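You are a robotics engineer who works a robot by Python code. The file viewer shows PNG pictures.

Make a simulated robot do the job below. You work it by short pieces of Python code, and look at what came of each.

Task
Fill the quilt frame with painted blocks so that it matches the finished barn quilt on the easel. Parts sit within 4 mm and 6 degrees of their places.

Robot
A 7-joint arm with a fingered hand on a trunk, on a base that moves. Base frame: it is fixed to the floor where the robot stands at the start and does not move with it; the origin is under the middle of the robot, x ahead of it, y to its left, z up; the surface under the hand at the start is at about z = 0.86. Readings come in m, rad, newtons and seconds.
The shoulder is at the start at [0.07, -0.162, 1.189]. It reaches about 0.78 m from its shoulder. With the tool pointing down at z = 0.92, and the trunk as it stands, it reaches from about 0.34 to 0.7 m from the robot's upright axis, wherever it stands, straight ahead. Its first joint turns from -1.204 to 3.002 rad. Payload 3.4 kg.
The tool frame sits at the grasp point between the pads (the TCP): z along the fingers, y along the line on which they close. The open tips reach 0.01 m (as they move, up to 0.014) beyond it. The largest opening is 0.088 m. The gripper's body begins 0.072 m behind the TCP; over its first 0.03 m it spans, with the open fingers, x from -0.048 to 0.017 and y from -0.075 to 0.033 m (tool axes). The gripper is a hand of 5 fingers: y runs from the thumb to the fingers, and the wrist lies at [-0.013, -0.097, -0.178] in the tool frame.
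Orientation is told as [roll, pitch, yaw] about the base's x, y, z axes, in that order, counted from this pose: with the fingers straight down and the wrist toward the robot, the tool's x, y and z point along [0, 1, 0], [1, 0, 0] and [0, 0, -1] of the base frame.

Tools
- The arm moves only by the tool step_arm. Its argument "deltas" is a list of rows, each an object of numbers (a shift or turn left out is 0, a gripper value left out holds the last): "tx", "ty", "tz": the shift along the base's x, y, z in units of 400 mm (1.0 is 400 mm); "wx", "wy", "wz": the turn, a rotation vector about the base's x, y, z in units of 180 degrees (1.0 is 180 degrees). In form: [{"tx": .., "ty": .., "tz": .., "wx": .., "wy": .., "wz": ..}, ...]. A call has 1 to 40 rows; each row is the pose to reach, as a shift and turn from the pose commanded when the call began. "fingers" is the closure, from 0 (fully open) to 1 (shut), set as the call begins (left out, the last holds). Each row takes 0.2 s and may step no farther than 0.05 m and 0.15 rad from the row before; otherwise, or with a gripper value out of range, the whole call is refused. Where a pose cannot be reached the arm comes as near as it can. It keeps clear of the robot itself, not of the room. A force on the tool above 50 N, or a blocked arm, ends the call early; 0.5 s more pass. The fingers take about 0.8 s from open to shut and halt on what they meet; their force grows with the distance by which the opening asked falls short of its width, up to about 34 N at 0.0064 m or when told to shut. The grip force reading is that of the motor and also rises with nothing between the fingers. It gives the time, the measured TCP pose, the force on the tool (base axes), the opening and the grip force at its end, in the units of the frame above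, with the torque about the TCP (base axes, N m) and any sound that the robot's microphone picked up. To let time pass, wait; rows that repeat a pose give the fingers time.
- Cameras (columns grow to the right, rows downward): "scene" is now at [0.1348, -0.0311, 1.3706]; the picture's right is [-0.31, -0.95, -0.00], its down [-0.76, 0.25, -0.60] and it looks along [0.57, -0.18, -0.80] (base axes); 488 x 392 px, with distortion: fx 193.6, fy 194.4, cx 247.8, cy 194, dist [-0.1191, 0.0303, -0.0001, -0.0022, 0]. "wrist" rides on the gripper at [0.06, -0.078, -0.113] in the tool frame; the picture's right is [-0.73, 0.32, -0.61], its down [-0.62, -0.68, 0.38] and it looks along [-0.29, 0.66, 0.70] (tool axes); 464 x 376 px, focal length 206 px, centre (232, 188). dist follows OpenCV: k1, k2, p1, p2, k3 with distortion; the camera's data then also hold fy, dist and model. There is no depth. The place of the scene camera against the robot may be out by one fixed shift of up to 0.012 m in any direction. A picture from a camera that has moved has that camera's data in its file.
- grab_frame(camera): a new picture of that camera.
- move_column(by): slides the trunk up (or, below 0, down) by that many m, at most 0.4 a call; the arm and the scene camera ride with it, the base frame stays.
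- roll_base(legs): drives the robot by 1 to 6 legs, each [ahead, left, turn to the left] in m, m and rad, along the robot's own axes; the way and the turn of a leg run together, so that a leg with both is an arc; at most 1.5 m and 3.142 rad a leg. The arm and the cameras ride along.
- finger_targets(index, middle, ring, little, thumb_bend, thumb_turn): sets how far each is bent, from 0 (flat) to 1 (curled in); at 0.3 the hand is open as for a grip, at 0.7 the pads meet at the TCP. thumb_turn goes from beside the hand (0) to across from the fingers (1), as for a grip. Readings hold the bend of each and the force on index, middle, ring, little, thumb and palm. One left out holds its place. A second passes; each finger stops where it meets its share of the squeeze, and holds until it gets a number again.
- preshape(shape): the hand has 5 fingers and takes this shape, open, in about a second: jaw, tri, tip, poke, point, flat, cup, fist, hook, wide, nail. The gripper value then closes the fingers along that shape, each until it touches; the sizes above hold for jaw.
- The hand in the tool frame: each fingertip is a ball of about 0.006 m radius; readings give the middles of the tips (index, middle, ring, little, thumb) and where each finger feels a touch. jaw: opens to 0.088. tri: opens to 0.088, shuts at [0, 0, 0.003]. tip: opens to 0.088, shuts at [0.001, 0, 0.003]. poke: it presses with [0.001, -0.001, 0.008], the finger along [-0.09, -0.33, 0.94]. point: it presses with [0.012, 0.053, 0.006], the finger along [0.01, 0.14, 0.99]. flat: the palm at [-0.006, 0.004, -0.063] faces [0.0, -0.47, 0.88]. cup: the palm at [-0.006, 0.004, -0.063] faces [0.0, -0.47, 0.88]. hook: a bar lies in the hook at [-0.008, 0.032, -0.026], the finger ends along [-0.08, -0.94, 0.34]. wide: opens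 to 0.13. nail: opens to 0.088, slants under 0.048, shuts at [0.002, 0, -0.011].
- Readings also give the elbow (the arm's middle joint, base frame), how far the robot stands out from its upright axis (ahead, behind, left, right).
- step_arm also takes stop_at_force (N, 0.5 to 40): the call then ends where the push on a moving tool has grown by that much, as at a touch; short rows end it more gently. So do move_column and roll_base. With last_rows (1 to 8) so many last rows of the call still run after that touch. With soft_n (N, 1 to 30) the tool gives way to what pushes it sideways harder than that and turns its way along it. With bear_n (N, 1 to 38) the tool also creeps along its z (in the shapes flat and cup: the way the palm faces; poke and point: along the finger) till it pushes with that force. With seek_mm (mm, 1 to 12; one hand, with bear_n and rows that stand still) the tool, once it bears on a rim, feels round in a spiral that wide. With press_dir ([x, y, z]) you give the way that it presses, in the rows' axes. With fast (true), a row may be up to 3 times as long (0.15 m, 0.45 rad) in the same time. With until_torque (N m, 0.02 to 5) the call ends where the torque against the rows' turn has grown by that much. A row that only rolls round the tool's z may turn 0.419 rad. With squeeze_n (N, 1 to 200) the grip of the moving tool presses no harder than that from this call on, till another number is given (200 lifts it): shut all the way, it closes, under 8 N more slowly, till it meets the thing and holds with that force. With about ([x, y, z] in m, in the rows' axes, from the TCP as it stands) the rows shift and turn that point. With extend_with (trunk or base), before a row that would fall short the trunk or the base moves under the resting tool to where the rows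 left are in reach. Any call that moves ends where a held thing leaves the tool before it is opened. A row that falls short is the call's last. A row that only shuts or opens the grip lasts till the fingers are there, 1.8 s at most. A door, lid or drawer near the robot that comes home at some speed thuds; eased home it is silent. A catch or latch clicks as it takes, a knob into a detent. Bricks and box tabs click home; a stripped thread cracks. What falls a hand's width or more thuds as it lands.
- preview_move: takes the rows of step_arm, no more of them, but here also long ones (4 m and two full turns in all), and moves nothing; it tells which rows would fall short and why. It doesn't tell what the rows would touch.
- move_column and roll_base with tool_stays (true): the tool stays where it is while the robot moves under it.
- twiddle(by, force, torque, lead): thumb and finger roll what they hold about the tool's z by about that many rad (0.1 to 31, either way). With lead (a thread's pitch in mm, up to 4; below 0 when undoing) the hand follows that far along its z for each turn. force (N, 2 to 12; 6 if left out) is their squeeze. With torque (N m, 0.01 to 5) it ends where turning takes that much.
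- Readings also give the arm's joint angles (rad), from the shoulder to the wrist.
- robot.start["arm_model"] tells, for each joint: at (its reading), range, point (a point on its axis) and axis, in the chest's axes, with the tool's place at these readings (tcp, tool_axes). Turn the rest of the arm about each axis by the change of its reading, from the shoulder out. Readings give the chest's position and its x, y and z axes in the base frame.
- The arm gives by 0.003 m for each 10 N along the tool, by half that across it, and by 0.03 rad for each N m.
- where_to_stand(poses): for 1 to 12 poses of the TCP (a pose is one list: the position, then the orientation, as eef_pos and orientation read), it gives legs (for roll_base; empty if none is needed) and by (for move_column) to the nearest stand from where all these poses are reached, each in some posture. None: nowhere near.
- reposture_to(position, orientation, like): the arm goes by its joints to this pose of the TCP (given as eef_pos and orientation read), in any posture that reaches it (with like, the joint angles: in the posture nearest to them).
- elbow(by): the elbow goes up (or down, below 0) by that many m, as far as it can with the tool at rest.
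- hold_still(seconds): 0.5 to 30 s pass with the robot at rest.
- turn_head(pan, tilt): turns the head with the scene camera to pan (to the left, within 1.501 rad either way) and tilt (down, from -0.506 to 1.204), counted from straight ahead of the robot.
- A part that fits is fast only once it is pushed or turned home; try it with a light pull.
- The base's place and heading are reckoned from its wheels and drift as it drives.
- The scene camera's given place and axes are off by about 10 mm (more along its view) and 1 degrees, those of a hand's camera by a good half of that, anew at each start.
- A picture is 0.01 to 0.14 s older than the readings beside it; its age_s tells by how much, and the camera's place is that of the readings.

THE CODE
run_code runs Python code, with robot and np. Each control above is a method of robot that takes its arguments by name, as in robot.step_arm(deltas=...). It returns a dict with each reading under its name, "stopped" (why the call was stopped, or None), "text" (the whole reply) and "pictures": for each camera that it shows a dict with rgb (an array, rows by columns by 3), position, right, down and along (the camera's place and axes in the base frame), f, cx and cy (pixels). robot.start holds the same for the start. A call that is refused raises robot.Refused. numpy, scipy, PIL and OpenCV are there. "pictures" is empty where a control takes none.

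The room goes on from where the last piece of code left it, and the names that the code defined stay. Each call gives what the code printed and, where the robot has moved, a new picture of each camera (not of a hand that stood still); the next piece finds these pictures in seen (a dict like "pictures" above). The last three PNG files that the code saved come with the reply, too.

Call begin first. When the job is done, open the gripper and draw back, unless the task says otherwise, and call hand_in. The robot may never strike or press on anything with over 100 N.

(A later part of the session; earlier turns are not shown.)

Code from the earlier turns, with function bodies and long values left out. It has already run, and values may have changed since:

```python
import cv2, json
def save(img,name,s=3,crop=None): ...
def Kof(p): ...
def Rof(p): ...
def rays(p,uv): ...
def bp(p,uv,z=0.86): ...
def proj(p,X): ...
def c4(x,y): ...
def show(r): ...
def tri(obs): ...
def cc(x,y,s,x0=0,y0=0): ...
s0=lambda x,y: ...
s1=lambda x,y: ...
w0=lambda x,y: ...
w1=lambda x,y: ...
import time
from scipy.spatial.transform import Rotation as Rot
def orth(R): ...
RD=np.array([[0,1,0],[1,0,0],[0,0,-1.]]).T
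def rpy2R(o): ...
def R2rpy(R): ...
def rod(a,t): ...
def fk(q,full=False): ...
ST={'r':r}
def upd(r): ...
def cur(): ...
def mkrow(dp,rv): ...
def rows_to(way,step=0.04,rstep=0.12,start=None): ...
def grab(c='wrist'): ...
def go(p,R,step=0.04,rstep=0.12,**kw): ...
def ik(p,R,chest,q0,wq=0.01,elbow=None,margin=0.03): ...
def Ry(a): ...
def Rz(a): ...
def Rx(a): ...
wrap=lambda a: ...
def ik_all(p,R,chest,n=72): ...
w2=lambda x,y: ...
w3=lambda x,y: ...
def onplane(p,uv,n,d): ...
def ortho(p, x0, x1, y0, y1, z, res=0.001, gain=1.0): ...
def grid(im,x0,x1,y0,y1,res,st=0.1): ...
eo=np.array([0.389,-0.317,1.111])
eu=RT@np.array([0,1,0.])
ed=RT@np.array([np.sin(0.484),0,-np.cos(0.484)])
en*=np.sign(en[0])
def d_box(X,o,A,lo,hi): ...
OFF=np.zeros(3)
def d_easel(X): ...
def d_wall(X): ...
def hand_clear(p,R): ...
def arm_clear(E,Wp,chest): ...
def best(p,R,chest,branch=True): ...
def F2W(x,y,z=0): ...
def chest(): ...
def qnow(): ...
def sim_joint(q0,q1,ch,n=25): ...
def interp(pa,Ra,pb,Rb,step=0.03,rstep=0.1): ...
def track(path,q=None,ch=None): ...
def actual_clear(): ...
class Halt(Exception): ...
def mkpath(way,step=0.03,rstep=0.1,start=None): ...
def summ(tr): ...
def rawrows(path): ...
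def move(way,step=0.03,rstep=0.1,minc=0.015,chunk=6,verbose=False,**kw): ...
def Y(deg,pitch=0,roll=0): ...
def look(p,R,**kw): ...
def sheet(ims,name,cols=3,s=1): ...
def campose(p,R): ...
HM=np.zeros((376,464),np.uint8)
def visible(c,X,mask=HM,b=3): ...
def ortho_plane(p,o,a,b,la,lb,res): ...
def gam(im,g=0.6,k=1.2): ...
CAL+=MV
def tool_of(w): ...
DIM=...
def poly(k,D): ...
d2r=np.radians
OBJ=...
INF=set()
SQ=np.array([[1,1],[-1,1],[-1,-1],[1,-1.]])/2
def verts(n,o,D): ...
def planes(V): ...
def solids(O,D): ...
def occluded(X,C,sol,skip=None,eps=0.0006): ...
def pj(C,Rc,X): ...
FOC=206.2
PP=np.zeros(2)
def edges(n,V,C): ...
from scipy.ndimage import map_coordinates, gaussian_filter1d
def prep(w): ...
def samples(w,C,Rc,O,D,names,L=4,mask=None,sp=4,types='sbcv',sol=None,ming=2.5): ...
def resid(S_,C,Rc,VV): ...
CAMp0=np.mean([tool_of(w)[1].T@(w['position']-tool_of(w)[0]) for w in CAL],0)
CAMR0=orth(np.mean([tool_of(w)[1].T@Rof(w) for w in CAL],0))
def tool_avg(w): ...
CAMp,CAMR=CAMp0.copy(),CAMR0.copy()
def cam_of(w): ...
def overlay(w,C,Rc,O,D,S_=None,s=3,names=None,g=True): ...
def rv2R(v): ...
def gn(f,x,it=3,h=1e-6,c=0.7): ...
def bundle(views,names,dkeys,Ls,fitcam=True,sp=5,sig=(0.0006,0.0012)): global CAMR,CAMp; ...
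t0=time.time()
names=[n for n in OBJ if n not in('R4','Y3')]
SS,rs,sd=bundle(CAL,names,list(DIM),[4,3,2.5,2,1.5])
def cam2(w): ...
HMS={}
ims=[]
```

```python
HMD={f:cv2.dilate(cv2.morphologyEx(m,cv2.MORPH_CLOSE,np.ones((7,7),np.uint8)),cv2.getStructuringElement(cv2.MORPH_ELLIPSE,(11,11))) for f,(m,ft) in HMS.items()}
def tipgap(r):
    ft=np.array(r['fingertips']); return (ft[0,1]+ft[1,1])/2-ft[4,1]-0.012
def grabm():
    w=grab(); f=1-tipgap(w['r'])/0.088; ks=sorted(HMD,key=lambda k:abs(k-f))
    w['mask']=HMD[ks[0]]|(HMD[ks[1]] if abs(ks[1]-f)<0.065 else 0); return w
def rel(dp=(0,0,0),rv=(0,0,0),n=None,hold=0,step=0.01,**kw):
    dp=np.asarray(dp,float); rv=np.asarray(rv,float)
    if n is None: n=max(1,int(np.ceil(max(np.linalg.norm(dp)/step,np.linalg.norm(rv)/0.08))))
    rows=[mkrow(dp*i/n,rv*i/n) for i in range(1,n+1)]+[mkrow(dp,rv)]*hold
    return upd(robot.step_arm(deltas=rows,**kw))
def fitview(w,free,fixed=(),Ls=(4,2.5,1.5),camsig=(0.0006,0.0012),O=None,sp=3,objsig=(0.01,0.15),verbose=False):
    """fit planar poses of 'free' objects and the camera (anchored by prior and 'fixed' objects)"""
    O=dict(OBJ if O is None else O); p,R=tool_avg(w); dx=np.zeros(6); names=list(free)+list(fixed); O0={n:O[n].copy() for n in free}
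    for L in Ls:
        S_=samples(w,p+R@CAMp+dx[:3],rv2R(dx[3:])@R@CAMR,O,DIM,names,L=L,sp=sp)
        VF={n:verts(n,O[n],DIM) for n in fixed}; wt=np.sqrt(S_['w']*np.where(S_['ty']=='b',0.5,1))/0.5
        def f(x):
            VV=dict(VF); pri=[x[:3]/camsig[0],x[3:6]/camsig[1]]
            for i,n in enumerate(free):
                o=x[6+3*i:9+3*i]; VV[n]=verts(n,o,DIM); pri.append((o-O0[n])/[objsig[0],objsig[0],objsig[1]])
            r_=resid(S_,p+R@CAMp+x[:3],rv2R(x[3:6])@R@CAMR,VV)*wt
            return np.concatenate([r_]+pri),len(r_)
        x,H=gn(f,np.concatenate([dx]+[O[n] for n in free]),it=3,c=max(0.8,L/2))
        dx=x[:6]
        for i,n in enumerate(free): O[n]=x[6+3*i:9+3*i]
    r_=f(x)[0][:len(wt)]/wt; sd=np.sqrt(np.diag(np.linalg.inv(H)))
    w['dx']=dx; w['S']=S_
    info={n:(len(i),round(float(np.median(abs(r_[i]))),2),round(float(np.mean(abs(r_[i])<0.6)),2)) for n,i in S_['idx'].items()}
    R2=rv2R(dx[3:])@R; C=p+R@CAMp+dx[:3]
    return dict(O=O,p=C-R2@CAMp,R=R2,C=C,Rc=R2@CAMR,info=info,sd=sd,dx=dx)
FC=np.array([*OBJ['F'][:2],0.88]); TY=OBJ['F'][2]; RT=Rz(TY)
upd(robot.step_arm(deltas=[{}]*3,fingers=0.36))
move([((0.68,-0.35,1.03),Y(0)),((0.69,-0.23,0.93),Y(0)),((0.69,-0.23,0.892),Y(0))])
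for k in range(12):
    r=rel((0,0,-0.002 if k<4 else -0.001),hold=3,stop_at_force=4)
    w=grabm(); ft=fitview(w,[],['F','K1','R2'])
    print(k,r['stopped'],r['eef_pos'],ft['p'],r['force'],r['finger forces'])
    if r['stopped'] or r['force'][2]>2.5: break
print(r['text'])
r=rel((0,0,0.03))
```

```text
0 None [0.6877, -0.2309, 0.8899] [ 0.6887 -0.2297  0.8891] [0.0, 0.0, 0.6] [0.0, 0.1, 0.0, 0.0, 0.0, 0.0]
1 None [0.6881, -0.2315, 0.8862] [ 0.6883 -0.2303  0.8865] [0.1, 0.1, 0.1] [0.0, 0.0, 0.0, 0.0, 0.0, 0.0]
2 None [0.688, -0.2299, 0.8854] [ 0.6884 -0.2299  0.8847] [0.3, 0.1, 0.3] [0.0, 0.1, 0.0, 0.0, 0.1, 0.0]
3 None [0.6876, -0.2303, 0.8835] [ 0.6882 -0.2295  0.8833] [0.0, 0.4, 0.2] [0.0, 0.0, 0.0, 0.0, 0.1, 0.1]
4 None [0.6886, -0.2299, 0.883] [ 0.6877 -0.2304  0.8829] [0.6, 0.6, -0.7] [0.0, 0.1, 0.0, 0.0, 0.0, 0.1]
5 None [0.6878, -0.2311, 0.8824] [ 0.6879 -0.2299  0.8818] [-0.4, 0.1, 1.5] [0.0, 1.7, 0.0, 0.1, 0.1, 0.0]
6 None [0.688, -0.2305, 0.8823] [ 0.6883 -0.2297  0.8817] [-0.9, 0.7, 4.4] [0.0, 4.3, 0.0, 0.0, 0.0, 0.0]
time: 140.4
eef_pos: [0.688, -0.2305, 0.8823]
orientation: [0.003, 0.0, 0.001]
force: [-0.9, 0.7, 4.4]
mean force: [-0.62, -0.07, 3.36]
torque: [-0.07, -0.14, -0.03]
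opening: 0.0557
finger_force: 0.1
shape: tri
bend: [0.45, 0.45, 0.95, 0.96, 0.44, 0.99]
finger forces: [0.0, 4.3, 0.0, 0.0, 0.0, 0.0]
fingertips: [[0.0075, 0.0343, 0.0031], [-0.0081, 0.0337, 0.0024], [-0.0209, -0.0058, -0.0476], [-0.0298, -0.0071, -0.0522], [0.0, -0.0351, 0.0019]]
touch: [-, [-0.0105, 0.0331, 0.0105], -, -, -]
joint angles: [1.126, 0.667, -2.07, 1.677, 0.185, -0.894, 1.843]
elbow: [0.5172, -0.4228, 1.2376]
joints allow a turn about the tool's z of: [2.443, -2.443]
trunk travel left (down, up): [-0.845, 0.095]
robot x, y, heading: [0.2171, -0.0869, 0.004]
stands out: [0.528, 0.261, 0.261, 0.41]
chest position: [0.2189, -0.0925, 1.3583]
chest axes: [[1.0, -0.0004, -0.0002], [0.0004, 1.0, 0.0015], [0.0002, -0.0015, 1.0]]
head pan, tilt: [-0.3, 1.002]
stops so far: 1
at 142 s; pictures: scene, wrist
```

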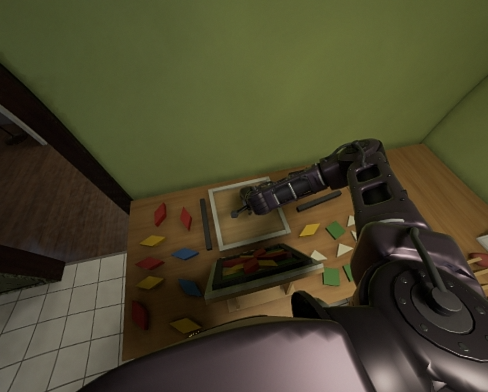

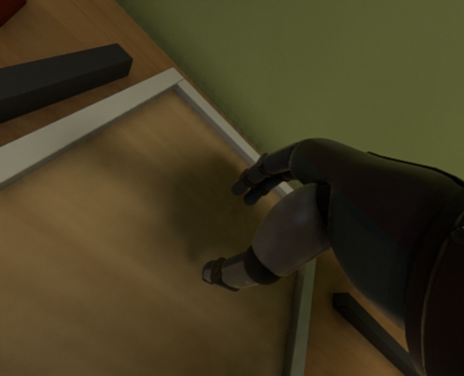

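```python
for k in ('zt','ft','ff'): DIM[k]+=0.0013
DIM['zt']=0.860; CAMp=CAMp+np.array([0,0,-0.0013])
SS,rs,sd=bundle(CAL,names,[k for k in DIM if k!='zt'],[2,1.5])
print({k:round(float(v)*1000,2) for k,v in DIM.items()},CAMp*1000)
DIM['ff']=0.872
def to6(n,o):
    return np.r_[o[0],o[1],DIM['ff'] if n in INF else DIM['zt'],0,0,o[2]] if len(o)==3 else o
def T6(o): return o[:3],Rot.from_rotvec(o[3:]).as_matrix()
def mk6(p,R): return np.r_[p,Rot.from_matrix(R).as_rotvec()]
HELD={}
def near(p,rad=0.3,ex=()):
    return [n for n,o in OBJ.items() if n not in ex and n not in UNSURE and (np.linalg.norm(o[:2]-p[:2])<rad+(0.13 if n=='F' else 0))]
UNSURE={'R4','Y3'}
def see(free=(),fixed=None,Ls=(4,2.5,1.5),camsig=(0.0007,0.0013),hsig=(0.002,0.0004,0.015,0.08),w=None,objsig=(0.01,0.15),dx0=None):
    """camera pose from fixed things; planar poses of free blocks; pose of the held block in the tool"""
    w=grabm() if w is None else w
    p,R=tool_avg(w); p=p+DRIFT[:3]; R=rv2R(DRIFT[3:])@R
    hn=HELD.get('n'); free=list(free)
    if fixed is None: fixed=near(p,0.3,free+[hn])
    O=dict(OBJ); O0={n:O[n].copy() for n in free}; names=free+list(fixed)+([hn] if hn else [])
    x=np.concatenate([np.zeros(6)]+[O[n] for n in free]+([np.zeros(6)] if hn else []))
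    def unpack(x):
        R2=rv2R(x[3:6])@R; C=p+R@CAMp+x[:3]; p2=C-R2@CAMp; o={n:x[6+3*i:9+3*i] for i,n in enumerate(free)}; h=None
        if hn:
            h=(HELD['p']+x[-6:-3],rv2R(x[-3:])@HELD['R']); o[hn]=mk6(p2+R2@h[0],R2@h[1])
        return p2,R2,C,R2@CAMR,o,h
    for L in Ls:
        p2,R2,C,Rc,o,h=unpack(x); O.update(o)
        S_=samples(w,C,Rc,O,DIM,names,L=L,sp=3)
        VF={n:verts(n,O[n],DIM) for n in fixed}; wt=np.sqrt(S_['w']*np.where(S_['ty']=='b',0.4,1))/0.5
        def f(x):
            p2,R2,C,Rc,o,h=unpack(x); VV=dict(VF); pri=[x[:3]/camsig[0],x[3:6]/camsig[1]]
            for n in o: VV[n]=verts(n,o[n],DIM)
            for n in free: pri.append((o[n]-O0[n])/[objsig[0],objsig[0],objsig[1]])
            if hn: pri.append(x[-6:]/[hsig[0],hsig[0],hsig[1],hsig[2],hsig[2],hsig[3]])
            r_=resid(S_,C,Rc,VV)*wt
            return np.concatenate([r_]+pri),len(r_)
        x,H=gn(f,x,it=3,c=max(0.8,L/2))
    p2,R2,C,Rc,o,h=unpack(x); O.update(o); r_=f(x)[0][:len(wt)]/wt
    info={str(n):(len(i),round(float(np.median(abs(r_[i]))),2),round(float(np.mean(abs(r_[i])<0.6)),2)) for n,i in S_['idx'].items()}
    v=dict(w=w,O=O,p=p2,R=R2,C=C,Rc=Rc,info=info,dx=x[:6],h=h,S=S_,sd=np.sqrt(np.diag(np.linalg.inv(H)))); ST['v']=v
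    return v
DRIFT=np.zeros(6)
def vis(v,s=2,crop=None):
    im=overlay(v['w'],v['C'],v['Rc'],v['O'],DIM,s=s)
    if crop: x0,y0,x1,y1=[int(c*s) for c in crop]; im=im[y0:y1,x0:x1]
    return im
def yaw_of(R): y=R[:,1]; return np.arctan2(y[1],y[0])
def polyw(n,o):
    V=verts(n,o,DIM); return V[:len(V)//2,:2]
def pdist(P2,q): return -cv2.pointPolygonTest((P2*1000).astype(np.float32),(float(q[0]*1000),float(q[1]*1000)),True)/1000
def tip_clear(p,R,gap,ex=(),zmin=0):
    T=np.array([[0.007,gap/2+.006,0.003],[-0.007,gap/2+.006,0.003],[0,-gap/2-.006,0.002]])@R.T+p; out=[]
    for n,o in OBJ.items():
        if n in ex or n=='F': continue
        out.append((round(min(pdist(polyw(n,o),t) for t in T)-0.006,4),n))
    return sorted(out)[:2]
for n in ('G1','G2','G3','G4','T1','T2','T3','T4'):
    o=OBJ[n]
    for k in ((0,90,-90) if n[0]=='G' else (0,180)):
        yaw=wrap(o[2]+d2r(k)); R=Y(np.degrees(yaw)); p=np.r_[o[:2],0.871]; b=best(p,R,chest())
        print(n,round(np.degrees(yaw)),tip_clear(p,R,0.064 if n[0]=='G' else 0.048,[n]),np.round(hand_clear(p,R),3),None if b is None else (b[0].round(2),round(b[2],3),round(b[3],2)))
```

```text
2 7405 mad 0.103
1.5 7388 mad 0.101
{'sq': 54.79, 'tri': 54.68, 'dia': 54.72, 'bl': 209.92, 'bw': 18.8, 'hG': 10.62, 'hT': 10.8, 'hY': 18.71, 'hR': 26.2, 'hB': 18.72, 'hK': 19.34, 'fo': 264.2, 'fi': 232.17, 'ft': 880.39, 'ff': 871.53, 'zt': 860.0} [  59.4278  -80.6069 -113.5988]
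G1 -26 [(0.0143, 'T1'), (0.0274, 'T2')] [0.031 0.428] (array([-0.54,  1.31, -1.03,  2.07, -0.72, -1.08,  2.36]), np.float64(0.085), np.float64(0.34))
G1 64 [(0.0151, 'G2'), (0.0366, 'T1')] [0.084 0.424] (array([ 0.24,  1.49, -1.69,  1.74,  0.5 ,  0.37, -0.03]), np.float64(0.161), np.float64(0.77))
G1 -116 [(0.0124, 'G2'), (0.0434, 'T1')] [-0.032  0.359] (array([ 1.01,  1.  , -2.47,  2.09,  0.67, -1.36, -2.62]), np.float64(-0.032), np.float64(0.05))
G2 -3 [(0.0207, 'T2'), (0.0375, 'G1')] [0.146 0.433] (array([-0.84,  0.23,  0.78,  1.75,  1.27, -0.82, -0.97]), np.float64(0.168), np.float64(0.31))
G2 87 [(0.0086, 'G1'), (0.0125, 'G3')] [0.161 0.423] (array([-0.7 ,  1.37, -0.44,  1.38,  2.56, -0.82, -2.58]), np.float64(0.186), np.float64(0.3))
G2 -93 [(0.0111, 'G3'), (0.0114, 'G1')] [0.056 0.395] (array([-0.66,  0.04,  0.58,  2.02, -0.24, -1.22,  1.26]), np.float64(0.053), np.float64(0.19))
G3 15 [(0.0306, 'T4'), (0.038, 'G2')] [0.264 0.438] (array([-0.83,  0.6 ,  0.74,  1.25,  1.8 , -0.96, -1.56]), np.float64(0.17), np.float64(0.32))
G3 105 [(0.0178, 'G2'), (0.0704, 'T4')] [0.247 0.405] (array([ 0.65,  1.29, -2.21,  0.86, -0.09,  1.14, -0.02]), np.float64(0.163), np.float64(0.27))
G3 -75 [(0.0199, 'G2'), (0.0719, 'T4')] [0.16  0.434] (array([-0.82,  0.33,  0.64,  1.79,  0.11, -0.87,  1.08]), np.float64(0.145), np.float64(0.33))
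G4 15 [(0.021, 'T2'), (0.027, 'Y4')] [0.144 0.271] (array([-0.32,  1.37, -0.72,  1.5 , -2.49, -0.14, -2.59]), np.float64(0.179), np.float64(0.38))
G4 105 [(0.0124, 'T3'), (0.0301, 'T4')] [0.148 0.238] (array([ 0.99,  1.09, -2.19,  0.87, -0.33,  1.13,  0.43]), np.float64(0.143), np.float64(0.28))
G4 -75 [(0.0065, 'T3'), (0.0234, 'T4')] [0.074 0.268] (array([ 0.95,  1.24, -2.12,  1.79,  0.33, -1.12,  2.68]), np.float64(0.074), np.float64(0.29))
T1 -12 [(0.0141, 'G1'), (0.0368, 'Y4')] [0.01  0.344] (array([ 0.73,  1.3 , -2.21,  2.04, -0.6 , -1.01,  2.34]), np.float64(0.045), np.float64(0.35))
T1 168 [(0.0102, 'G1'), (0.0369, 'Y4')] [0.041 0.248] (array([ 1.15,  1.05, -2.24,  1.64,  1.78, -1.03, -2.51]), np.float64(0.093), np.float64(0.33))
T2 5 [(0.0021, 'G4'), (0.0223, 'G2')] [0.13  0.345] (array([-0.83,  0.63,  0.45,  1.69,  1.3 , -0.58, -0.73]), np.float64(0.157), np.float64(0.33))
T2 -175 [(0.001, 'G4'), (0.0213, 'G2')] [0.134 0.256] (array([ 1.07,  0.  ,  2.16,  1.48, -1.81, -0.96,  1.7 ]), np.float64(0.086), np.float64(0.4))
T3 2 [(0.0232, 'T4'), (0.0483, 'G4')] [0.208 0.256] (array([ 0.87,  1.34, -2.2 ,  1.17, -1.97, -0.43, -2.59]), np.float64(0.172), np.float64(0.36))
T3 -178 [(0.0178, 'T4'), (0.0413, 'G4')] [0.245 0.164] (array([ 1.  ,  0.52,  2.39,  0.44, -2.4 , -1.29,  2.3 ]), np.float64(0.088), np.float64(0.12))
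T4 -93 [(0.0241, 'T2'), (0.0349, 'G4')] [0.134 0.296] (array([ 0.38,  1.38, -1.5 ,  1.68,  0.44, -1.05,  2.66]), np.float64(0.134), np.float64(0.34))
T4 87 [(0.0184, 'T2'), (0.0282, 'G4')] [0.228 0.326] (array([ 0.67,  1.12, -2.12,  0.52,  0.04,  1.32,  0.32]), np.float64(0.134), np.float64(0.1))
at 142 s; pictures: none, as the robot has not moved
```

```python
def fset(gap,rows=3): return upd(robot.step_arm(deltas=[{}]*rows,fingers=float(np.clip(1-gap/0.088,0,1))))
def rvec(Ra,Rb): return Rot.from_matrix(Rb@Ra.T).as_rotvec()
def grasp_pose(o,dyaw,off,z,pitch=0):
    R=Y(np.degrees(o[2])+dyaw); p=np.r_[o[:2],z]+R@np.array([off[0],off[1],0]); 
    return p,Y(np.degrees(o[2])+dyaw,pitch)
def approach(n,dyaw,gap,zg,off=(0,0),pitch=0,via=None,hover=None,zt=0.95,minc=0.015):
    """stand over block n with the tips just above its top"""
    base=DIM['ff'] if n in INF else DIM['zt']
    hover=base+DIM['h'+n[0]]+0.010+0.005 if hover is None else hover
    fset(gap)
    p,R=grasp_pose(OBJ[n],dyaw,off,zg,pitch); pc,Rc=cur()
    way=[(np.r_[pc[:2],max(pc[2],zt)],Rc)] if pc[2]<zt-0.005 and np.linalg.norm(pc[:2]-p[:2])>0.02 else []
    way+=(via or [])+[(np.r_[p[:2],max(zt,hover+0.03)],R),(np.r_[p[:2],hover+0.02],R)]
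    move(way,minc=minc)
    for k in range(4):
        v=see([n],Ls=(6,4,2.5,1.5) if k==0 else (3,2,1.5)); OBJ[n]=v['O'][n]
        p,R=grasp_pose(OBJ[n],dyaw,off,hover,pitch); dp=p-v['p']; rv=rvec(v['R'],R)
        print(' appr',n,v['info'].get(n),(dp*1000).round(1),np.degrees(rv).round(2))
        if np.abs(dp).max()<0.0007 and np.abs(rv).max()<0.008: break
        if np.abs(dp[:2]).max()>0.02 or v['info'].get(n,(0,))[0]<15: raise Halt('poor fit')
        rel(dp,rv,hold=2,stop_at_force=6)
    return v
v=approach('G4',0,0.066,0.871)
save(vis(v,3),'a.png',1); print(v['info'],v['dx']*1000,qnow(),actual_clear())
```

```text
appr G4 (71, 0.08, 0.97) [  4.3  -0.8 -17.6] [0.54 0.08 0.39]
 appr G4 (89, 0.07, 0.97) [-1.3 -0.6 -2. ] [0.64 0.22 0.39]
 appr G4 (83, 0.1, 0.99) [-1.5 -1.  -0.5] [0.58 0.24 0.23]
 appr G4 (79, 0.09, 0.99) [-1.2 -3.2 -0.2] [0.5  0.24 0.05]
{'K3': (62, 0.18, 1.0), 'T2': (116, 0.33, 0.78), 'F': (193, 0.18, 0.76), 'T4': (76, 0.1, 0.96), 'T3': (71, 0.11, 1.0), 'K4': (39, 0.14, 0.9), 'T1': (84, 0.35, 0.99), 'K2': (72, 0.11, 1.0), 'Y4': (130, 0.13, 0.98), 'G4': (79, 0.09, 0.99)} [-0.3961  0.2765  0.0479 -1.0809 -0.8959  0.4289] [ 1.374  1.508 -2.576  1.656 -1.625 -0.269  3.004] (np.float64(0.1756778866260197), np.float64(0.14140663947492949), np.float64(0.2727106083398945))
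at 156 s; pictures: scene, wrist, a.png
```

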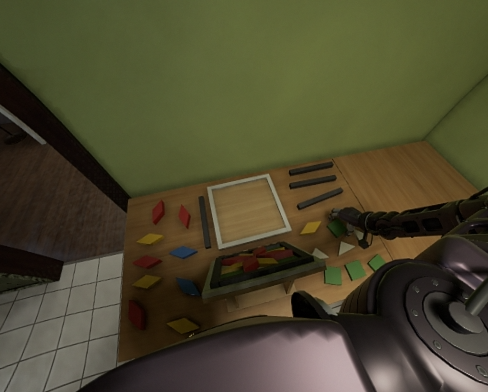

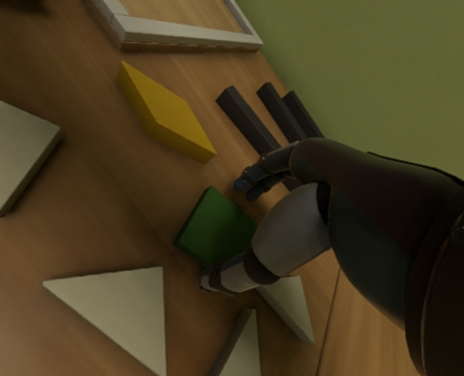

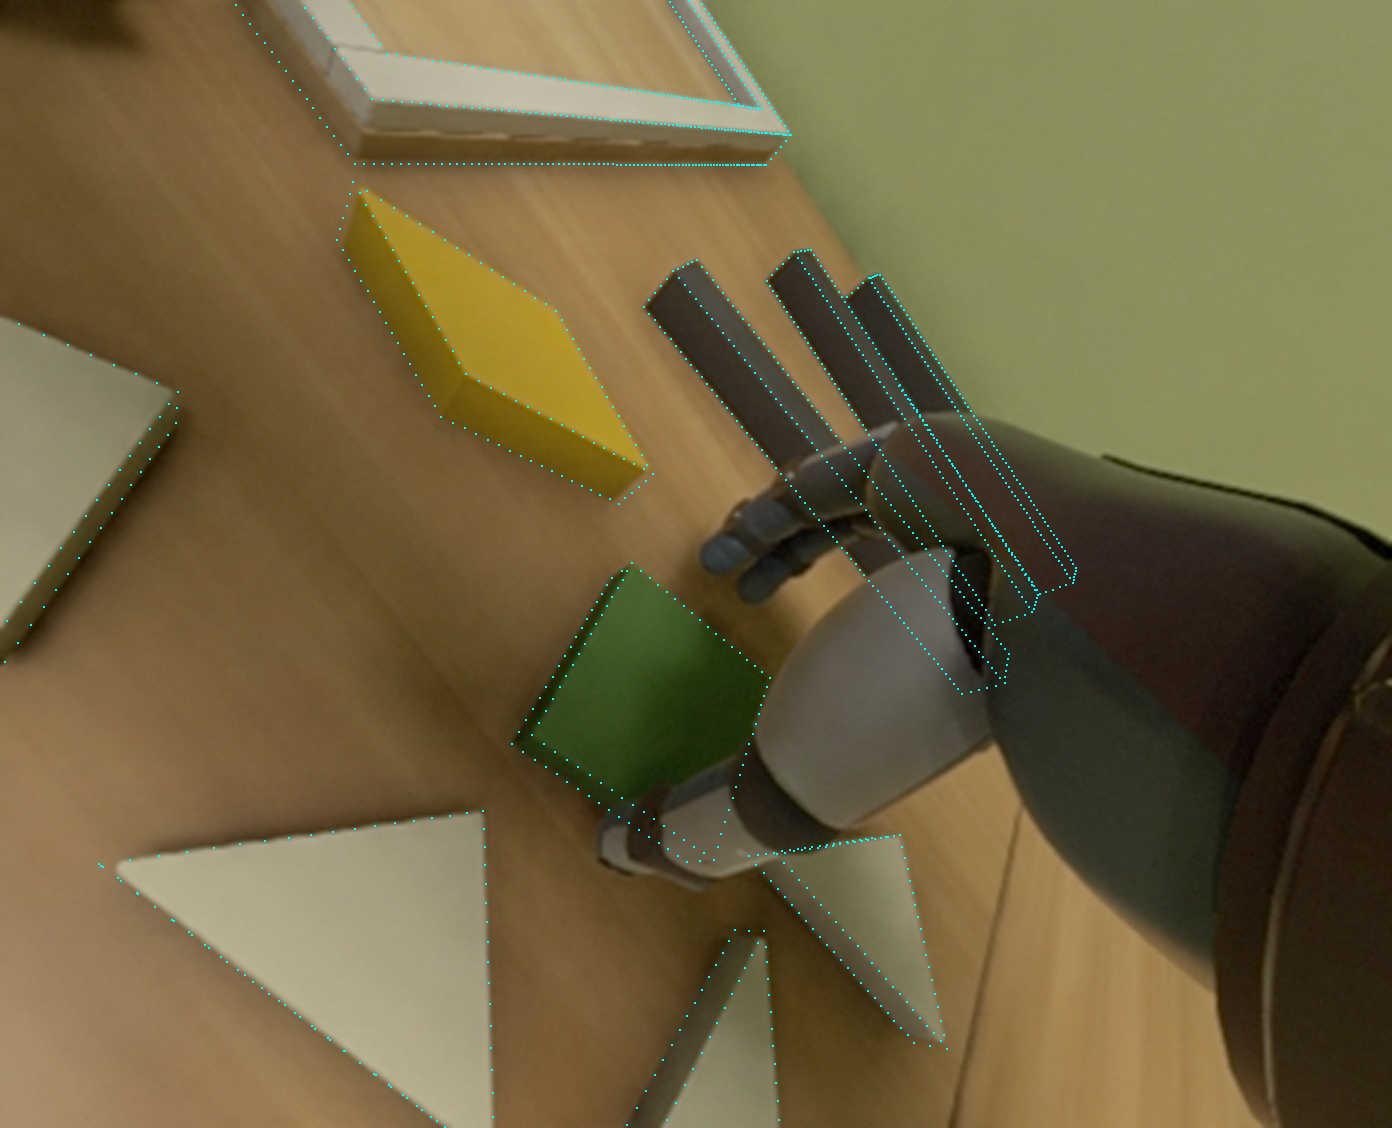

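```python
r=rel((0,0,0.08),step=0.03); show(r)
def listik(p,R,ch=None,n=36):
    Q,E,Wp,m=ik_all(p,R,chest() if ch is None else ch,n); c=arm_clear(E,Wp,chest() if ch is None else ch)
    for q,e,mm,cc_ in zip(Q,E,m,c):
        if mm>0.08: print(q.round(2),e.round(2),round(mm,2),round(cc_,3))
listik(*cur())
```

```text
{'stopped': None, 'time': 156.4, 'eef_pos': [0.5045, -0.5245, 0.8937], 'orientation': [-0.008, -0.002, 0.254], 'force': [-0.2, -0.5, 0.1], 'opening': 0.0654, 'finger_force': 0.1, 'joint angles': [1.405, 1.552, -2.555, 1.684, -1.66, -0.213, 3.005], 'elbow': [0.3049, -0.5606, 1.3139], 'robot x, y, heading': [0.2171, -0.0869, 0.004], 'chest position': [0.2174, -0.0933, 1.3388]}
[-0.94  1.36  0.03  1.67  2.27 -0.08 -1.12] [ 0.25 -0.55  1.28] 0.21 0.175
[-0.91  1.24  0.13  1.67  1.75 -0.2  -0.69] [ 0.23 -0.55  1.26] 0.24 0.172
[-0.86  1.12  0.21  1.67  1.59 -0.34 -0.64] [ 0.21 -0.53  1.23] 0.3 0.167
[-0.8   1.01  0.28  1.67  1.49 -0.48 -0.65] [ 0.19 -0.52  1.21] 0.36 0.16
[-0.73  0.89  0.36  1.67  1.41 -0.62 -0.68] [ 0.18 -0.5   1.18] 0.42 0.152
[-0.66  0.78  0.43  1.67  1.34 -0.75 -0.73] [ 0.18 -0.48  1.16] 0.49 0.141
[-0.59  0.68  0.51  1.67  1.27 -0.89 -0.78] [ 0.18 -0.46  1.13] 0.53 0.129
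[-0.51  0.58  0.6   1.67  1.19 -1.02 -0.83] [ 0.19 -0.43  1.11] 0.4 0.114
[-0.43  0.48  0.68  1.67  1.12 -1.15 -0.9 ] [ 0.2  -0.41  1.09] 0.27 0.098
[-0.34  0.39  0.77  1.67  1.04 -1.27 -0.97] [ 0.21 -0.39  1.07] 0.15 0.079
[-0.91  1.48 -0.13  1.67  1.06  0.1   0.2 ] [ 0.28 -0.56  1.3 ] 0.25 0.176
[-0.94  1.36  0.03  1.67 -0.87  0.08  2.02] [ 0.25 -0.55  1.28] 0.21 0.175
[-0.91  1.24  0.13  1.67 -1.39  0.2   2.45] [ 0.23 -0.55  1.26] 0.24 0.172
[-0.86  1.12  0.21  1.67 -1.55  0.34  2.5 ] [ 0.21 -0.53  1.23] 0.3 0.167
[-0.8   1.01  0.28  1.67 -1.65  0.48  2.49] [ 0.19 -0.52  1.21] 0.36 0.16
[-0.73  0.89  0.36  1.67 -1.73  0.62  2.46] [ 0.18 -0.5   1.18] 0.42 0.152
[-0.66  0.78  0.43  1.67 -1.8   0.75  2.42] [ 0.18 -0.48  1.16] 0.49 0.141
[-0.59  0.68  0.51  1.67 -1.87  0.89  2.37] [ 0.18 -0.46  1.13] 0.53 0.129
[-0.51  0.58  0.6   1.67 -1.95  1.02  2.31] [ 0.19 -0.43  1.11] 0.4 0.114
[-0.43  0.48  0.68  1.67 -2.02  1.15  2.25] [ 0.2  -0.41  1.09] 0.27 0.098
[-0.34  0.39  0.77  1.67 -2.1   1.27  2.18] [ 0.21 -0.39  1.07] 0.15 0.079
at 156 s; pictures: scene, wrist
```

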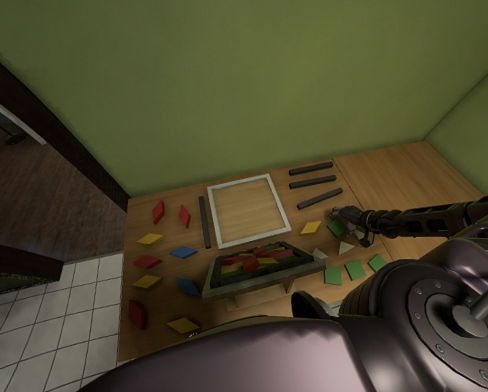

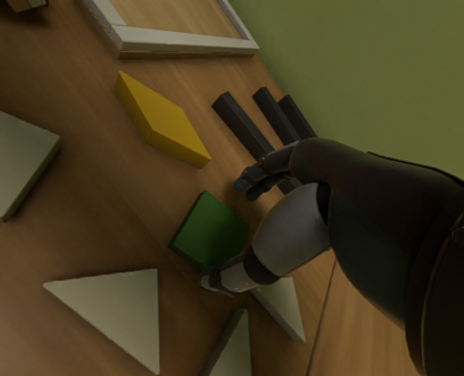

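```python
print(r['text'][-400:])
r=upd(robot.move_column(by=0.05)); show(r)
def cands(p,R,ch,n=72,minc=0.015):
    Q,E,Wp,m=ik_all(p,R,ch,n)
    if not len(Q): return Q,np.zeros(0)
    c=arm_clear(E,Wp,ch); k=(m>0.04)&(c>minc)&(Q[:,1]>0.02)&(Q[:,1]<2.2)&(E[:,2]>1.08)&(E[:,0]>ch[0]-0.1)
    Q,m,c,E=Q[k],m[k],c[k],E[k]
    cost=(np.maximum(0,0.35-m)/0.35)**2+2*(np.maximum(0,0.08-c)/0.08)**2+0.5*(np.maximum(0,0.25-Q[:,1])/0.25)**2
    return Q,cost
def sing(Q): return (np.maximum(0,0.5-abs(Q[:,5]))/0.5)**2+(np.maximum(0,0.45-abs(Q[:,1]-np.pi/2))/0.45)**2
def plan(way,low=None,ch=None,q0=None,start=None,minc=0.015):
    ch=chest() if ch is None else ch; q0=qnow() if q0 is None else q0; start=cur() if start is None else start
    path=mkpath(way,0.03,0.12,start=start); path=[start]*4+path+[path[-1]]*4; nt=len(path)
    for p,R in path[4:]:
        if min(hand_clear(p,R))<minc: raise Halt(f'hand clearance {p} {hand_clear(p,R)}')
    ext=mkpath([low],0.03,0.12,start=path[-1]) if low is not None else []
    Qp=q0[None]; cp=np.zeros(1); back=[]; QS=[]; cache={}
    for i,(p,R) in enumerate(path+ext):
        key=(p.tobytes(),R.tobytes())
        if key not in cache: cache[key]=cands(p,R,ch,minc=minc if i<nt else -0.03)
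        Q,c=cache[key]
        if not len(Q): raise Halt(f'no posture at {i}/{nt} {p} yaw {np.degrees(yaw_of(R)):.0f}')
        c=c*0.15 if i<nt-1 else (c+sing(Q))*4/(1+len(ext))*2
        D=((Q[:,None]-Qp[None])**2).sum(2)*(1 if i<nt else 6)+cp[None]; j=D.argmin(1); cp=D[np.arange(len(Q)),j]+c; back.append(j); QS.append(Q); Qp=Q
    j=cp.argmin(); tot=cp[j]; qs=[]
    for Q,b in zip(QS[::-1],back[::-1]): qs.append(Q[j]); j=b[j]
    qs=np.array(qs[::-1])
    return dict(path=path,q=qs[:nt],qlow=qs[-1],cost=tot,ch=ch,q0=q0)
def segs(pl,maxdq=0.6,tol=0.008):
    path,qs,ch=pl['path'],pl['q'],pl['ch']; out=[]; qa=pl['q0']; i=-1; PP_=np.array([p for p,R in path])
    while i<len(qs)-1:
        j=i+1
        while j+1<len(qs) and abs(qs[j+1]-qa).max()<maxdq:
            mid=np.array([fk(qa+(qs[j+1]-qa)*t)[0]+ch for t in (.25,.5,.75)]); sub=PP_[max(i,0):j+2]
            dense=np.concatenate([np.linspace(a,b,8) for a,b in zip(sub[:-1],sub[1:])])
            if np.linalg.norm(mid[:,None]-dense[None],axis=2).min(1).max()>tol: break
            j+=1
        o=sim_joint(qa,qs[j],ch,9); zlo=PP_[max(i,0):j+1,2].min()
        out.append(dict(p=path[j][0],R=path[j][1],q=qs[j],dq=abs(qs[j]-qa).max(),sink=zlo-o[:,2].min(),clear=o[:,3:].min())); qa=qs[j]; i=j
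    return out
def travel(way,low=None,dry=False,minc=0.015,maxsink=0.015,verbose=False):
    pl=plan(way,low,minc=minc); sg=segs(pl)
    if verbose or dry:
        for s in sg: print('  ',s['p'].round(3),s['q'].round(2),round(s['dq'],2),round(s['sink'],3),round(s['clear'],3))
        print('  low',pl['qlow'].round(2),round(pl['cost'],2))
    if dry: return pl
    if max(s['sink'] for s in sg)>maxsink or min(s['clear'] for s in sg)<minc-0.005: raise Halt('joint path unsafe %s'%[(round(s['dq'],2),round(s['sink'],3),round(s['clear'],3)) for s in sg])
    for s in sg:
        if s['dq']<0.004: continue
        r=upd(robot.reposture_to(position=s['p'].tolist(),orientation=R2rpy(s['R']).tolist(),like=s['q'].tolist()))
        if verbose: print(qnow(),chest(),r['time'])
        if r['stopped'] or np.linalg.norm(cur()[0]-s['p'])>0.008 or abs(qnow()-s['q']).max()>0.7: raise Halt(f"travel {r['stopped']} {qnow()} {s['q']}")
    return pl
p,R=grasp_pose(OBJ['G4'],0,(0,0),0.871)
pl=travel([(np.r_[p[:2],0.98],R)],low=(p,R),dry=True)
```

```text
oulder); short by 0.018 m and 0.017 rad)
joints allow a turn about the tool's z of: [0.0, 0.0]
trunk travel left (down, up): [-0.826, 0.114]
robot x, y, heading: [0.2171, -0.0869, 0.004]
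stands out: [0.348, 0.261, 0.261, 0.537]
chest position: [0.2174, -0.0933, 1.3388]
chest axes: [[1.0, -0.0003, 0.0008], [0.0003, 1.0, 0.0025], [-0.0008, -0.0025, 1.0]]
head pan, tilt: [-0.3, 1.002]
stops so far: 1
{'stopped': None, 'time': 157.6, 'eef_pos': [0.5037, -0.5236, 0.9458], 'orientation': [-0.008, -0.002, 0.254], 'force': [0.5, 0.0, 0.3], 'opening': 0.0654, 'finger_force': 0.1, 'joint angles': [1.415, 1.559, -2.56, 1.688, -1.674, -0.206, 3.016], 'elbow': [0.3072, -0.56, 1.361], 'robot x, y, heading': [0.2171, -0.0869, 0.004], 'chest position': [0.2188, -0.0948, 1.3897]}
   [ 0.504 -0.524  0.946] [-0.93  1.23  0.15  1.68 -1.44  0.2   2.49] 2.71 0.02 0.087
   [ 0.504 -0.525  0.963] [-0.82  0.95  0.4   1.73 -1.71  0.59  2.52] 0.39 0.0 0.139
   [ 0.505 -0.526  0.98 ] [-0.62  0.68  0.61  1.77 -1.89  0.99  2.44] 0.4 0.0 0.142
  low [-0.37  0.5   0.53  1.38 -1.93  0.94  2.06] 14.29
at 158 s; pictures: scene, wrist
```

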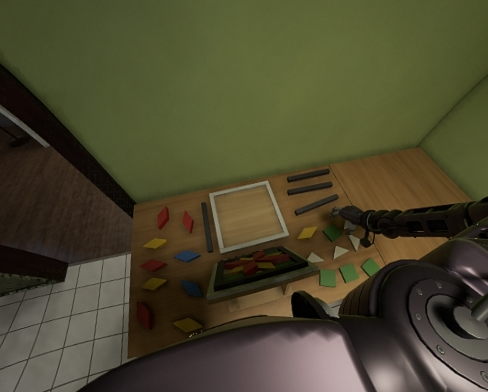

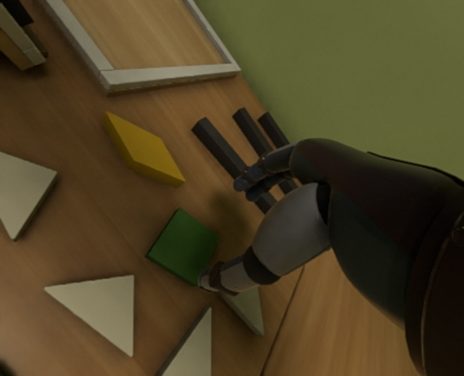

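```python
r=upd(robot.move_column(by=0.04))
pl=travel([(np.r_[p[:2],1.0],R)],maxsink=0.03,verbose=True)
def trunk(z=1.36,tol=0.012):
    d=z-chest()[2]
    if abs(d)>tol:
        r=upd(robot.move_column(by=float(d),tool_stays=True))
        if r['stopped']: print('trunk:',r['stopped'])
trunk(); show(ST['r'])
pl=travel([(np.r_[p[:2],0.93],R)],low=(p,R),dry=True)
```

```text
[ 0.506 -0.525  0.984] [-0.9   1.24  0.11  1.67 -1.41  0.2   2.46] 2.69 0.019 0.095
   [ 0.505 -0.526  1.   ] [-0.8   0.95  0.38  1.71 -1.69  0.59  2.5 ] 0.39 0.0 0.141
  low [-0.8   0.95  0.38  1.71 -1.69  0.59  2.5 ] 13.35
[-0.929  1.292  0.093  1.674 -1.332  0.148  2.428] [ 0.2193 -0.094   1.4313] 162.7
[-0.805  0.941  0.405  1.721 -1.703  0.609  2.505] [ 0.2181 -0.093   1.4297] 164.0
{'stopped': None, 'time': 165.7, 'eef_pos': [0.5047, -0.5258, 1.0017], 'orientation': [0.004, -0.004, 0.256], 'force': [0.7, -0.3, 0.2], 'opening': 0.0654, 'finger_force': 0.0, 'joint angles': [-0.99, 0.962, 0.691, 1.906, -1.71, 0.735, 2.648], 'elbow': [0.1656, -0.5135, 1.2531], 'robot x, y, heading': [0.2171, -0.0869, 0.004], 'chest position': [0.2195, -0.0933, 1.3604]}
   [ 0.505 -0.526  0.978] [-0.69  0.73  0.66  1.84 -1.84  1.    2.51] 0.3 0.0 0.144
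   [ 0.505 -0.526  0.93 ] [-0.56  0.63  0.6   1.71 -1.91  1.    2.36] 0.14 0.0 0.136
  low [-0.44  0.54  0.54  1.5  -1.93  0.96  2.17] 0.46
at 166 s; pictures: scene, wrist
```

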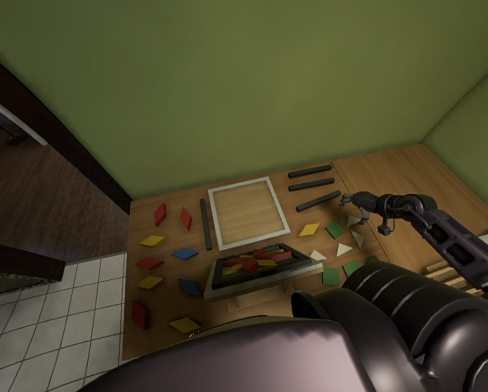

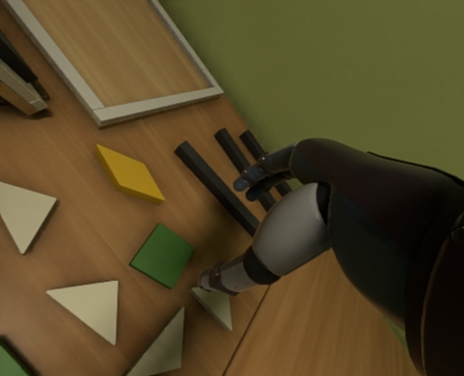

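```python
def FW(x,y,th=0):
    o=OBJ['F']; return np.r_[o[:2]+Rz(o[2])[:2,:2]@np.array([x,y]),o[2]+d2r(th)]
t=FW(0.068,-0.068); Rp=Y(np.degrees(t[2]))
pl=travel([(np.r_[t[:2],0.93],Rp)],low=(np.r_[t[:2],0.883],Rp),dry=True)
def approach(n,dyaw,gap,zg,off=(0,0),pitch=0,via=None,hover=None,zt=0.94,minc=0.015,tol=0.0007):
    base=DIM['ff'] if n in INF else DIM['zt']
    hover=base+DIM['h'+n[0]]+0.010+0.005 if hover is None else hover
    p,R=grasp_pose(OBJ[n],dyaw,off,zg,pitch); pc,Rc=cur()
    way=[(np.r_[pc[:2],zt],Rc)] if pc[2]<zt-0.005 and np.linalg.norm(pc[:2]-p[:2])>0.02 else []
    way+=(via or [])+[(np.r_[p[:2],max(zt,hover+0.03)],R)]
    travel(way,low=(p,R),minc=minc)
    fset(gap)
    for k in range(6):
        v=see([n],Ls=(6,4,2.5,1.5) if k==0 else (3,2,1.5)); OBJ[n]=v['O'][n]
        p,R=grasp_pose(OBJ[n],dyaw,off,hover,pitch); dp=p-v['p']; rv=rvec(v['R'],R)
        print(' appr',n,v['info'].get(n),(dp*1000).round(1),np.degrees(rv).round(2))
        if np.abs(dp).max()<tol and np.abs(rv).max()<0.008: break
        if np.abs(dp[:2]).max()>0.02 or v['info'].get(n,(0,))[0]<15: raise Halt('poor fit')
        r=rel(dp,rv,hold=2,stop_at_force=6)
        if r['stopped'] or 'short' in r['text']: raise Halt(r['text'][-500:])
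    return v
v=approach('G4',0,0.066,0.871)
print(v['info'],v['dx']*1000,qnow(),chest(),actual_clear())
```

```text
[ 0.525 -0.507  0.996] [-0.98  1.05  0.58  1.93 -1.82  0.63  2.84] 0.19 0.0 0.127
   [ 0.546 -0.488  0.99 ] [-0.47  1.8  -0.6   1.95 -0.85 -0.22  2.41] 1.18 0.006 0.08
   [ 0.566 -0.469  0.984] [-0.46  1.67 -0.45  1.96  0.02 -0.23  1.5 ] 0.91 0.0 0.1
   [ 0.587 -0.451  0.978] [ 0.15  1.53 -0.93  1.96  0.45 -0.36  1.01] 0.61 0.0 0.093
   [ 0.648 -0.394  0.96 ] [ 0.29  1.21 -0.85  1.89  0.53 -0.7   0.85] 0.33 0.0 0.089
   [ 0.709 -0.338  0.942] [ 0.62  0.98 -1.14  1.73  0.45 -0.84  1.01] 0.33 0.0 0.081
   [ 0.75  -0.301  0.93 ] [ 0.81  0.82 -1.34  1.56  0.44 -0.86  1.14] 0.2 0.0 0.043
  low [ 0.75  0.74 -1.35  1.4   0.37 -0.75  1.16] 7.44
 appr G4 (58, 0.08, 1.0) [ -0.3  -0.3 -54.4] [-0.03  0.41 -0.2 ]
 appr G4 (86, 0.05, 0.99) [-0.9  0.8  0. ] [ 0.12 -0.21  0.45]
 appr G4 (82, 0.05, 1.0) [0.2 0.5 0.3] [ 0.1  -0.14 -0.08]
{'K3': (64, 0.17, 0.98), 'T2': (75, 0.09, 1.0), 'F': (195, 0.18, 0.77), 'T4': (81, 0.17, 0.99), 'T3': (68, 0.09, 1.0), 'K4': (43, 0.12, 0.88), 'T1': (83, 0.2, 0.99), 'K2': (75, 0.1, 1.0), 'Y4': (130, 0.14, 0.99), 'G4': (82, 0.05, 1.0)} [ 0.2358  0.0638  0.1907  0.4668 -0.2174  0.3127] [-0.497  0.6    0.515  1.566 -1.906  0.932  2.25 ] [ 0.2196 -0.093   1.3603] (np.float64(0.12283710309459298), np.float64(0.1435304341712954), np.float64(0.2710930283579742))
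at 172 s; pictures: scene, wrist
```

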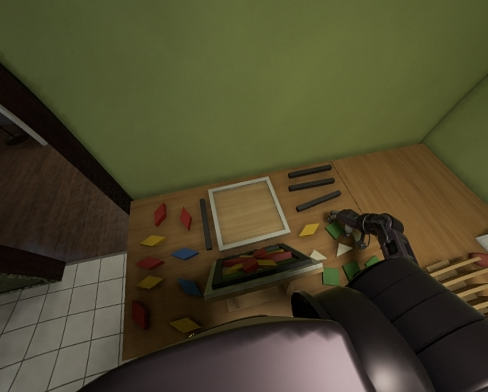

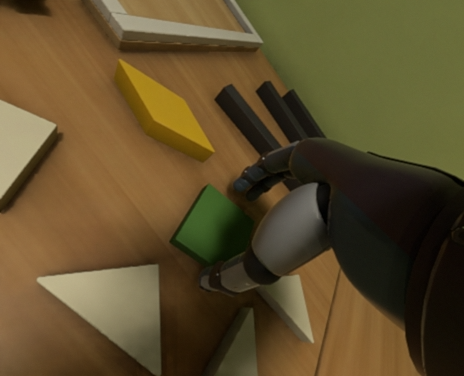

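```python
def ff(): return np.array(ST['r']['finger forces'])[[0,1,4]]
def descend(n,dyaw,zg,off=(0,0),pitch=0,tol=0.0006):
    for k in range(4):
        v=ST['v']; p,R=grasp_pose(OBJ[n],dyaw,off,zg,pitch); dp=p-v['p']; rv=rvec(v['R'],R)
        if np.abs(dp).max()<tol and np.abs(rv).max()<0.01: break
        r=rel(dp,rv,hold=2,step=0.004,stop_at_force=3)
        v=see([n],Ls=(3,2,1.5)); moved=(v['O'][n]-OBJ[n]); OBJ[n]=v['O'][n]
        print(' down',r['stopped'],v['p'],ff(),r['force'],(moved[:2]*1000).round(1))
        if r['stopped'] or ff().max()>0.7: break
    return v
def close(n,sq=8):
    r=upd(robot.step_arm(deltas=[{}]*4,fingers=1.0,squeeze_n=sq))
    for k in range(4):
        o1=r['opening']; r=upd(robot.step_arm(deltas=[{}]*3))
        if abs(r['opening']-o1)<0.0005 and ff()[2]>1: break
    v=see([n],Ls=(4,2.5,1.5)); moved=v['O'][n]-OBJ[n]; OBJ[n]=v['O'][n]
    print(' closed',r['opening'],round(tipgap(r),4),r['finger_force'],ff(),r['force'],'moved',(moved[:2]*1000).round(1),np.degrees(moved[2]).round(1),v['info'].get(n),r.get('touch'))
    po,Ro=T6(to6(n,OBJ[n])); HELD.clear(); HELD.update(n=n,p=v['R'].T@(po-v['p']),R=v['R'].T@Ro); INF.discard(n)
    return v
def held_str():
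    return f"p={(HELD['p']*1000).round(1)} rpy={np.degrees(Rot.from_matrix(RD@HELD['R']).as_euler('xyz')).round(1)}"
def see_held(**kw):
    v=see(**kw); HELD['p'],HELD['R']=v['h']; return v
v=descend('G4',0,0.8712)
v=close('G4'); print(held_str()); a=vis(v,4,(140,150,320,310))
r=rel((0,0,0.02),step=0.005,hold=2); v=see_held(hsig=(0.002,0.001,0.04,0.08)); print(held_str(),v['info']['G4'],v['sd'][-6:]*1000,ff(),r['force'])
save(np.hstack([a,vis(v,4,(140,150,320,310))]),'a.png',1)
```

```text
down None [ 0.5048 -0.5249  0.8711] [0.  0.  0.1] [0.5, -0.2, 0.1] [-0. -0.]
 down None [ 0.5057 -0.5251  0.8709] [0.  0.2 0. ] [0.1, 0.7, 1.1] [ 0. -0.]
 down None [ 0.5052 -0.5263  0.8715] [0. 0. 0.] [-0.2, 0.1, -0.8] [0. 0.]
 closed 0.0505 0.0525 8.2 [4.  3.6 7.5] [0.5, -0.2, -0.7] moved [-0.8 -0.1] -0.0 (66, 0.06, 0.98) [[0.0075, 0.0274, 0.0033], [-0.0071, 0.0265, 0.0043], None, None, [0.0007, -0.0283, 0.0022]]
p=[ 0.5 -0.6 11.5] rpy=[-0.1 -0.1 -0.1]
p=[ 0.5 -0.9 11.3] rpy=[-0.5  0.4 -0.1] (66, 0.08, 0.98) [ 0.2283  0.5584  0.7563 10.2008  8.9864  4.6743] [4.  3.5 7.5] [0.3, 0.7, 0.0]
at 179 s; pictures: scene, wrist, a.png
```

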